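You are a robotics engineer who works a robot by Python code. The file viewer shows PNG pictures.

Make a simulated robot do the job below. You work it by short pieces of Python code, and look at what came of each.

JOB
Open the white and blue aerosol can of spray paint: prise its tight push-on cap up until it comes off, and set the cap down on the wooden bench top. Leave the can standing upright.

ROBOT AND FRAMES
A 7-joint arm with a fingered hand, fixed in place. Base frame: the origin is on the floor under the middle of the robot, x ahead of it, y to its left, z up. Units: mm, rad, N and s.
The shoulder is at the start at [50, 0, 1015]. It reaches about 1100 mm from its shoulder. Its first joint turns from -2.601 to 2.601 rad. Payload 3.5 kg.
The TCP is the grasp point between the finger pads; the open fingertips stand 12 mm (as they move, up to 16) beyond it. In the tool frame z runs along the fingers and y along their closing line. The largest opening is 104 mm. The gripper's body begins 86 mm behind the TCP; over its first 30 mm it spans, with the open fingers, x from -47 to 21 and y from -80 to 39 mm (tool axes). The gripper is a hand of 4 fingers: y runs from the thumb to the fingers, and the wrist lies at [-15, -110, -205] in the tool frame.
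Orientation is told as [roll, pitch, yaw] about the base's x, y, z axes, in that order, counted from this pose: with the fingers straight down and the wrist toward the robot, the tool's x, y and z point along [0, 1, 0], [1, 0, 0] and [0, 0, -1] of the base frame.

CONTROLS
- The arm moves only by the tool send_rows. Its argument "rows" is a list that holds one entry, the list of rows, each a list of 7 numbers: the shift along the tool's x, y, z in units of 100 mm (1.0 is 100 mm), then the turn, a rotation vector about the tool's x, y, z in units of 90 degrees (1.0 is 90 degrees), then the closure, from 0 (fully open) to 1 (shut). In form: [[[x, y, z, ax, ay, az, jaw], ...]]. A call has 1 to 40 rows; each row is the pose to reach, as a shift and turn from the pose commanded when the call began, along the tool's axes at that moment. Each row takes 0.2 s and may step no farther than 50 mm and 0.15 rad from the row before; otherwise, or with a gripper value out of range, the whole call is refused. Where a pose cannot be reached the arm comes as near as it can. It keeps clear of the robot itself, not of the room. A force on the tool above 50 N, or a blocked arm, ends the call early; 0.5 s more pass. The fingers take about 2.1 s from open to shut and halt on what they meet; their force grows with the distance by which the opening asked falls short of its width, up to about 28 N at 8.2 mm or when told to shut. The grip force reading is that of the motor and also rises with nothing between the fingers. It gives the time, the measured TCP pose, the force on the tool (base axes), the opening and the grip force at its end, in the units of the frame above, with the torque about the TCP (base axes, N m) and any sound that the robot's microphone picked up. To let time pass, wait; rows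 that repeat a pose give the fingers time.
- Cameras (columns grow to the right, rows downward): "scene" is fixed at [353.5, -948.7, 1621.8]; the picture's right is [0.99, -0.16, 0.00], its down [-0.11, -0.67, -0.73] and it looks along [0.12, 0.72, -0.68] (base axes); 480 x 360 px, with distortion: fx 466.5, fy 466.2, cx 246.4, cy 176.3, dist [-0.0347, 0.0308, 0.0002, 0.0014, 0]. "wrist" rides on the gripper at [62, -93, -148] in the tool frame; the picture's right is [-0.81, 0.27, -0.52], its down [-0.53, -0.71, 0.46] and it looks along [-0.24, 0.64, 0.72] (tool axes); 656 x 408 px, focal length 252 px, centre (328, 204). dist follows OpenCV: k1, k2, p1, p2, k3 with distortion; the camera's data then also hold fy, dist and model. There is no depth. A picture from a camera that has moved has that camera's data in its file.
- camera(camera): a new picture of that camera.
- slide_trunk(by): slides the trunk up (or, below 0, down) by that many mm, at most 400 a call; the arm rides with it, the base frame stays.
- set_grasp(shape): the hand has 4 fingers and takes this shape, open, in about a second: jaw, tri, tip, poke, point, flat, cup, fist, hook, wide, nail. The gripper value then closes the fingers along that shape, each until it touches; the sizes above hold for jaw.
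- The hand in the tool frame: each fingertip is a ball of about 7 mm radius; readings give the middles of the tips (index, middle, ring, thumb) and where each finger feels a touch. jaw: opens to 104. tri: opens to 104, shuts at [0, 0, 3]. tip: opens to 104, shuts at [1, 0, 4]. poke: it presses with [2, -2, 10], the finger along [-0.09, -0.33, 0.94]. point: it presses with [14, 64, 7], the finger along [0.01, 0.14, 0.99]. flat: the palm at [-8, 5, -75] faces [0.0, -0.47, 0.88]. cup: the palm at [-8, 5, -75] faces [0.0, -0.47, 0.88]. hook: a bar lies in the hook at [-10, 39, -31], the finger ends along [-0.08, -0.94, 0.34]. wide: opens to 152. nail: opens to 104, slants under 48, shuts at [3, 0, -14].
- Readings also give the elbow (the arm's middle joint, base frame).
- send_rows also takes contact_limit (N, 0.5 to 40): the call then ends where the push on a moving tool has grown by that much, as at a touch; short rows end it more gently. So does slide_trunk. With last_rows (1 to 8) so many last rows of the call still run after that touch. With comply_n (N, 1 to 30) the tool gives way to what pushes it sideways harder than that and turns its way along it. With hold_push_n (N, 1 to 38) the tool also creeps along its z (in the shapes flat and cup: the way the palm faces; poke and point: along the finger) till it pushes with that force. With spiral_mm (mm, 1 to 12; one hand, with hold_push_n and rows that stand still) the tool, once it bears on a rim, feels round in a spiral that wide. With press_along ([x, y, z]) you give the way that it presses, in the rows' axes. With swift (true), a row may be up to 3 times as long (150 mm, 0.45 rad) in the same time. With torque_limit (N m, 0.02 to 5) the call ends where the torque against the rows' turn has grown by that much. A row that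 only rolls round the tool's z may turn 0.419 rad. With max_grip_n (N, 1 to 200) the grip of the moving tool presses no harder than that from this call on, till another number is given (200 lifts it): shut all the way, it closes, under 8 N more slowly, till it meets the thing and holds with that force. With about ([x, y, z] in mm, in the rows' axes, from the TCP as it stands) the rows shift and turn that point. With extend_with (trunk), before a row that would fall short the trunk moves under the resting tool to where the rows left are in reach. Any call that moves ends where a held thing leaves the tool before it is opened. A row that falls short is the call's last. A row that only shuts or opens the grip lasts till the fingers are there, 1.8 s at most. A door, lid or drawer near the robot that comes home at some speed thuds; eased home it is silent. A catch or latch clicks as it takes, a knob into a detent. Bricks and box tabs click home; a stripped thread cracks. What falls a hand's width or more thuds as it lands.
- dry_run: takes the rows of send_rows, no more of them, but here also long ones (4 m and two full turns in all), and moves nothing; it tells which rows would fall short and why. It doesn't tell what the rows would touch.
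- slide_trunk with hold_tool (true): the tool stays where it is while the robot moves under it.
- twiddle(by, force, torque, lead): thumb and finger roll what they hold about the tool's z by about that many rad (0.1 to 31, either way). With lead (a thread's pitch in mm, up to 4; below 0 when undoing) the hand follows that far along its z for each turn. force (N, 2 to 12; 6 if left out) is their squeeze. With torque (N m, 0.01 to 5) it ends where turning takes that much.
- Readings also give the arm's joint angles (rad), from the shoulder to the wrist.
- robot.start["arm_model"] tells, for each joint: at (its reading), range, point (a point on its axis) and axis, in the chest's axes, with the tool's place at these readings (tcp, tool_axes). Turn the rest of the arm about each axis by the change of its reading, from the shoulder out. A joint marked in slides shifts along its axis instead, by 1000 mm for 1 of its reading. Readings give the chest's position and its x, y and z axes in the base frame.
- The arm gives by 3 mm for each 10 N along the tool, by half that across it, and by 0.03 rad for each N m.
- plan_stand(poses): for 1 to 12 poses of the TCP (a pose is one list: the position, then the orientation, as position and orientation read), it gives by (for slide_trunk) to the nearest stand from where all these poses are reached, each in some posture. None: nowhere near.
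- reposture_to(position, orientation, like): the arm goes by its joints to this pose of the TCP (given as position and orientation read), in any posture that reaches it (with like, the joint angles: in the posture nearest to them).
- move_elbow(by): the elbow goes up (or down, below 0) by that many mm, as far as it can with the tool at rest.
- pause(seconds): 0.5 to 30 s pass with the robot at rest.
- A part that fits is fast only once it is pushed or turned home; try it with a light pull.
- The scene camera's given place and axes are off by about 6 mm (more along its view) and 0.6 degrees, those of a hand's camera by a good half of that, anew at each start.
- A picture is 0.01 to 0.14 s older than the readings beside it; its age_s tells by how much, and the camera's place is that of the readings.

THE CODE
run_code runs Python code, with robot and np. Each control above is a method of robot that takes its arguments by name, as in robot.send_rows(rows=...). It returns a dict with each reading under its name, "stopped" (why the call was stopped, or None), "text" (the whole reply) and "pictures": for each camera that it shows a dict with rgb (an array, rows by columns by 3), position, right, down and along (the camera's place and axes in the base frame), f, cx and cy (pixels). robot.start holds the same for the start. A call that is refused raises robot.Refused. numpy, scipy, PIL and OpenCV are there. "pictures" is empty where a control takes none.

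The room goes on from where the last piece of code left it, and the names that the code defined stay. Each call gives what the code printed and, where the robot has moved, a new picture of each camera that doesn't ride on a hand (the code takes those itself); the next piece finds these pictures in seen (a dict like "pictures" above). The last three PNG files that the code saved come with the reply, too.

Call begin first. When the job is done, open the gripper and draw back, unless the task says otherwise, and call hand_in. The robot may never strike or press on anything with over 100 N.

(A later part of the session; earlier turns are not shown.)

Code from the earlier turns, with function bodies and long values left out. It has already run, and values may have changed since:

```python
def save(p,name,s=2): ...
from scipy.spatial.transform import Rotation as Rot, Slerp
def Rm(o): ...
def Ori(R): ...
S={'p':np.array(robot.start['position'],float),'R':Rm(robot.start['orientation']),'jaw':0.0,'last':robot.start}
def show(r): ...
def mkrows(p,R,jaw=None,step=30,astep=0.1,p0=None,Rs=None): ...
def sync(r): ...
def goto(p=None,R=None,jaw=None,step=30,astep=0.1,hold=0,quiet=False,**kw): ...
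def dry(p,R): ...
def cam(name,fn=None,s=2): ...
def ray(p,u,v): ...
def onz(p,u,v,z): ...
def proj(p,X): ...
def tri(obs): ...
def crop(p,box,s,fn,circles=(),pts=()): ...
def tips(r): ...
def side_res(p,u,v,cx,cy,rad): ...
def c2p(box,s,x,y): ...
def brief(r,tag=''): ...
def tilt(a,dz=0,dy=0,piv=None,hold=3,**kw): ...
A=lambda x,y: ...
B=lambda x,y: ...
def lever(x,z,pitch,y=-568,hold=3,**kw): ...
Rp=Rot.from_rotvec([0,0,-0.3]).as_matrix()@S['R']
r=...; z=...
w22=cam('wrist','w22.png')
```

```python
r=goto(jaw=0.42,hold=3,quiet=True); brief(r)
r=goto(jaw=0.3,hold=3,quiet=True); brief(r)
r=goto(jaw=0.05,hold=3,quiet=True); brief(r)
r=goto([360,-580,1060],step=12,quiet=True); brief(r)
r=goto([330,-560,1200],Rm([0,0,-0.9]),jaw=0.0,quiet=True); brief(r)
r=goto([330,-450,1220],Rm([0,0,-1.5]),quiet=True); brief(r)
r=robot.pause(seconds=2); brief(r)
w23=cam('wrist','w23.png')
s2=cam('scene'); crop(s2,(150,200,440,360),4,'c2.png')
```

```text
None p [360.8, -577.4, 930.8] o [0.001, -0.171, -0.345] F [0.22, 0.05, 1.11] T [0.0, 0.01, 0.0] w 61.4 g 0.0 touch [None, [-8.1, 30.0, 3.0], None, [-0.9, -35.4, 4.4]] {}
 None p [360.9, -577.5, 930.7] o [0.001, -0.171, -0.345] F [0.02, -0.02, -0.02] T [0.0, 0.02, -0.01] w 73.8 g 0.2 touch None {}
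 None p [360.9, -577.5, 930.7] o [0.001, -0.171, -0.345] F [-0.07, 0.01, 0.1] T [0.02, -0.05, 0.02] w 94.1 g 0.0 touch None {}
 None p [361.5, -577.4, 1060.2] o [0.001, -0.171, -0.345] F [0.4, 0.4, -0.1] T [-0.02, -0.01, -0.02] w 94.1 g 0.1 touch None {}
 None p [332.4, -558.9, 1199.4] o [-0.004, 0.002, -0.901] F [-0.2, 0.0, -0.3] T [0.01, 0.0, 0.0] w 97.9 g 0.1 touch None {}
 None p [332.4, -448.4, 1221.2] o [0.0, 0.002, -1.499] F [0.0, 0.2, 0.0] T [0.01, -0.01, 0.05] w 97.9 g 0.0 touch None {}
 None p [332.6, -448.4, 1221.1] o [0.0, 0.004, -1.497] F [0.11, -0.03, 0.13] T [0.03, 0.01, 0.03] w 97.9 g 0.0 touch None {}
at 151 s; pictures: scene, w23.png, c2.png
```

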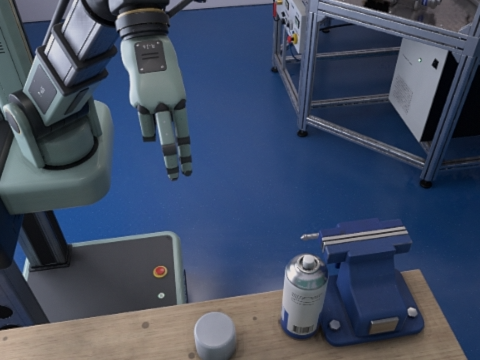

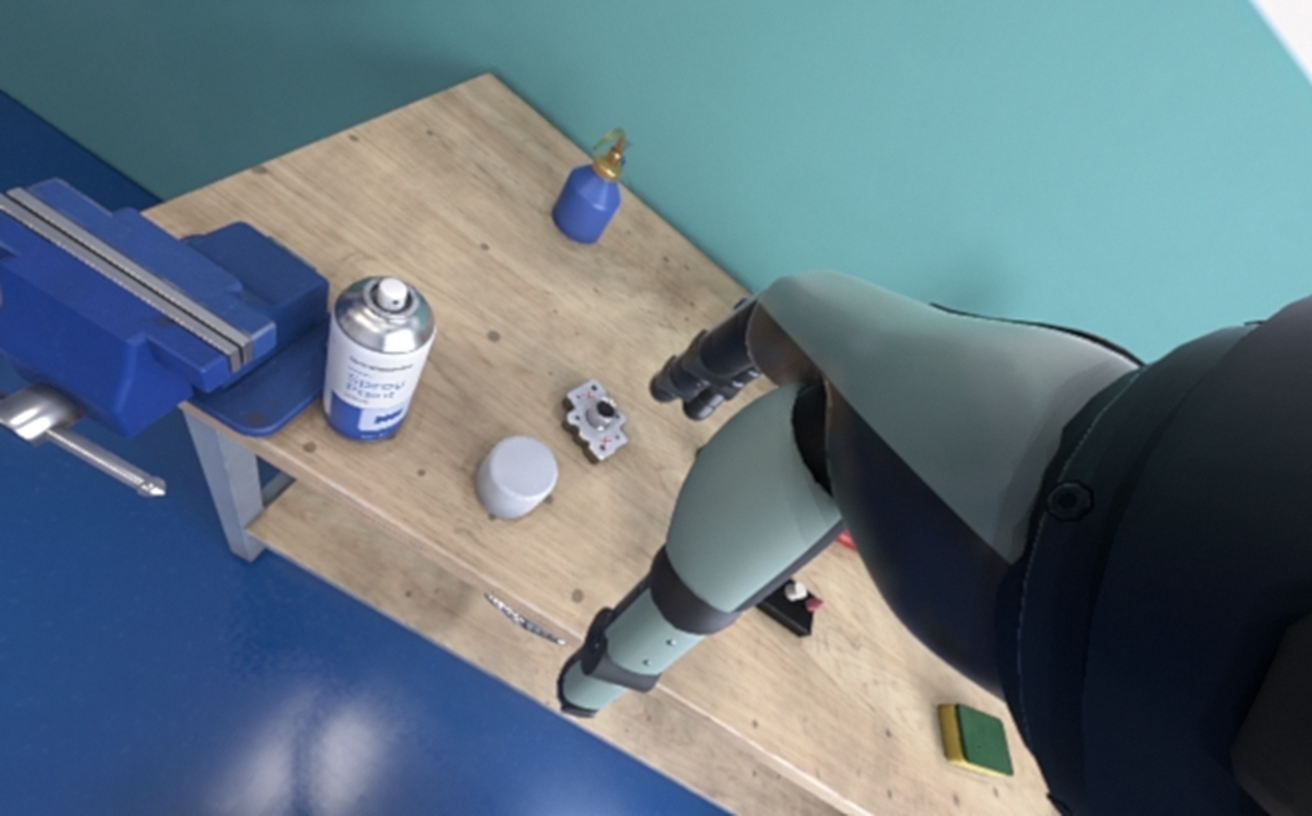

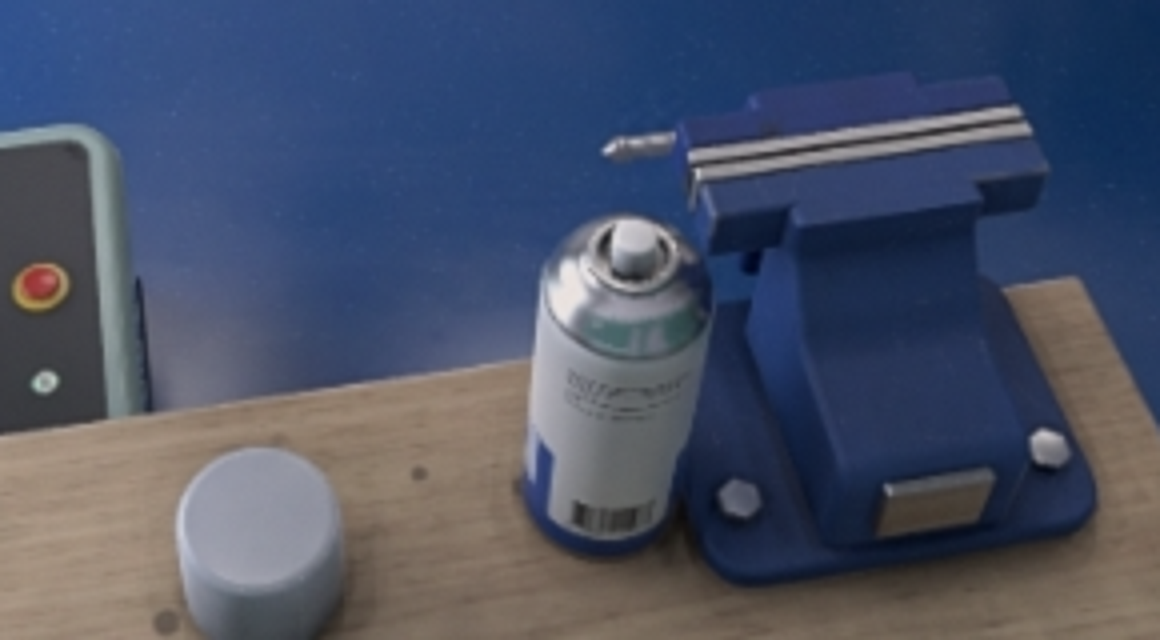

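```python
print('nozzle',tri([(s2,150+635/4,200+236/4),(w23,392/2,289/2)]))
crop(s2,(260,235,350,355),7,'c1.png',[(505,-560,1048,32),(505,-560,904,32)])
crop(w22,(240,0,430,190),5,'c2.png',[(501,-564,1046,32),(501,-564,901,32)])
```

```text
nozzle (array([ 505.1001886 , -560.31803111, 1079.80161916]), [array([-0.9,  0.4]), array([-1. , -0.9])])
at 151 s; pictures: c1.png, c2.png
```

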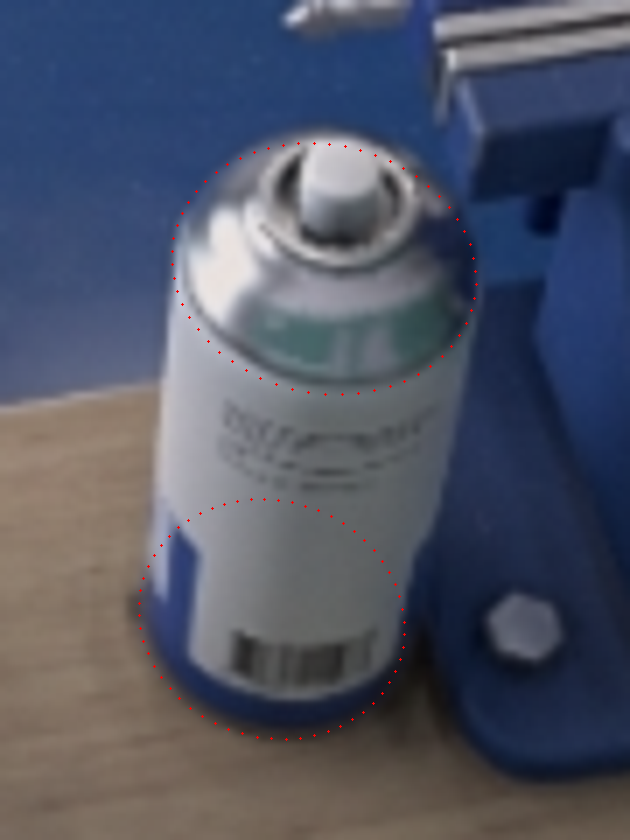

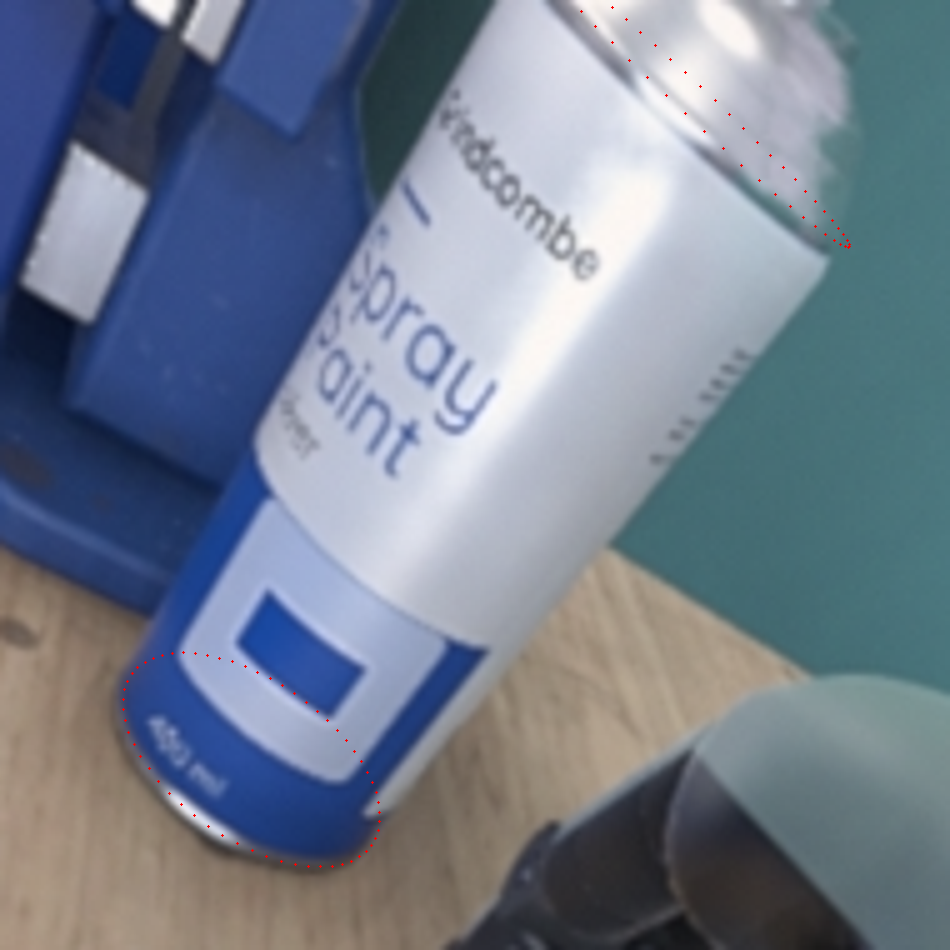

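Request:
hand_in()

```text
Handed in.
```

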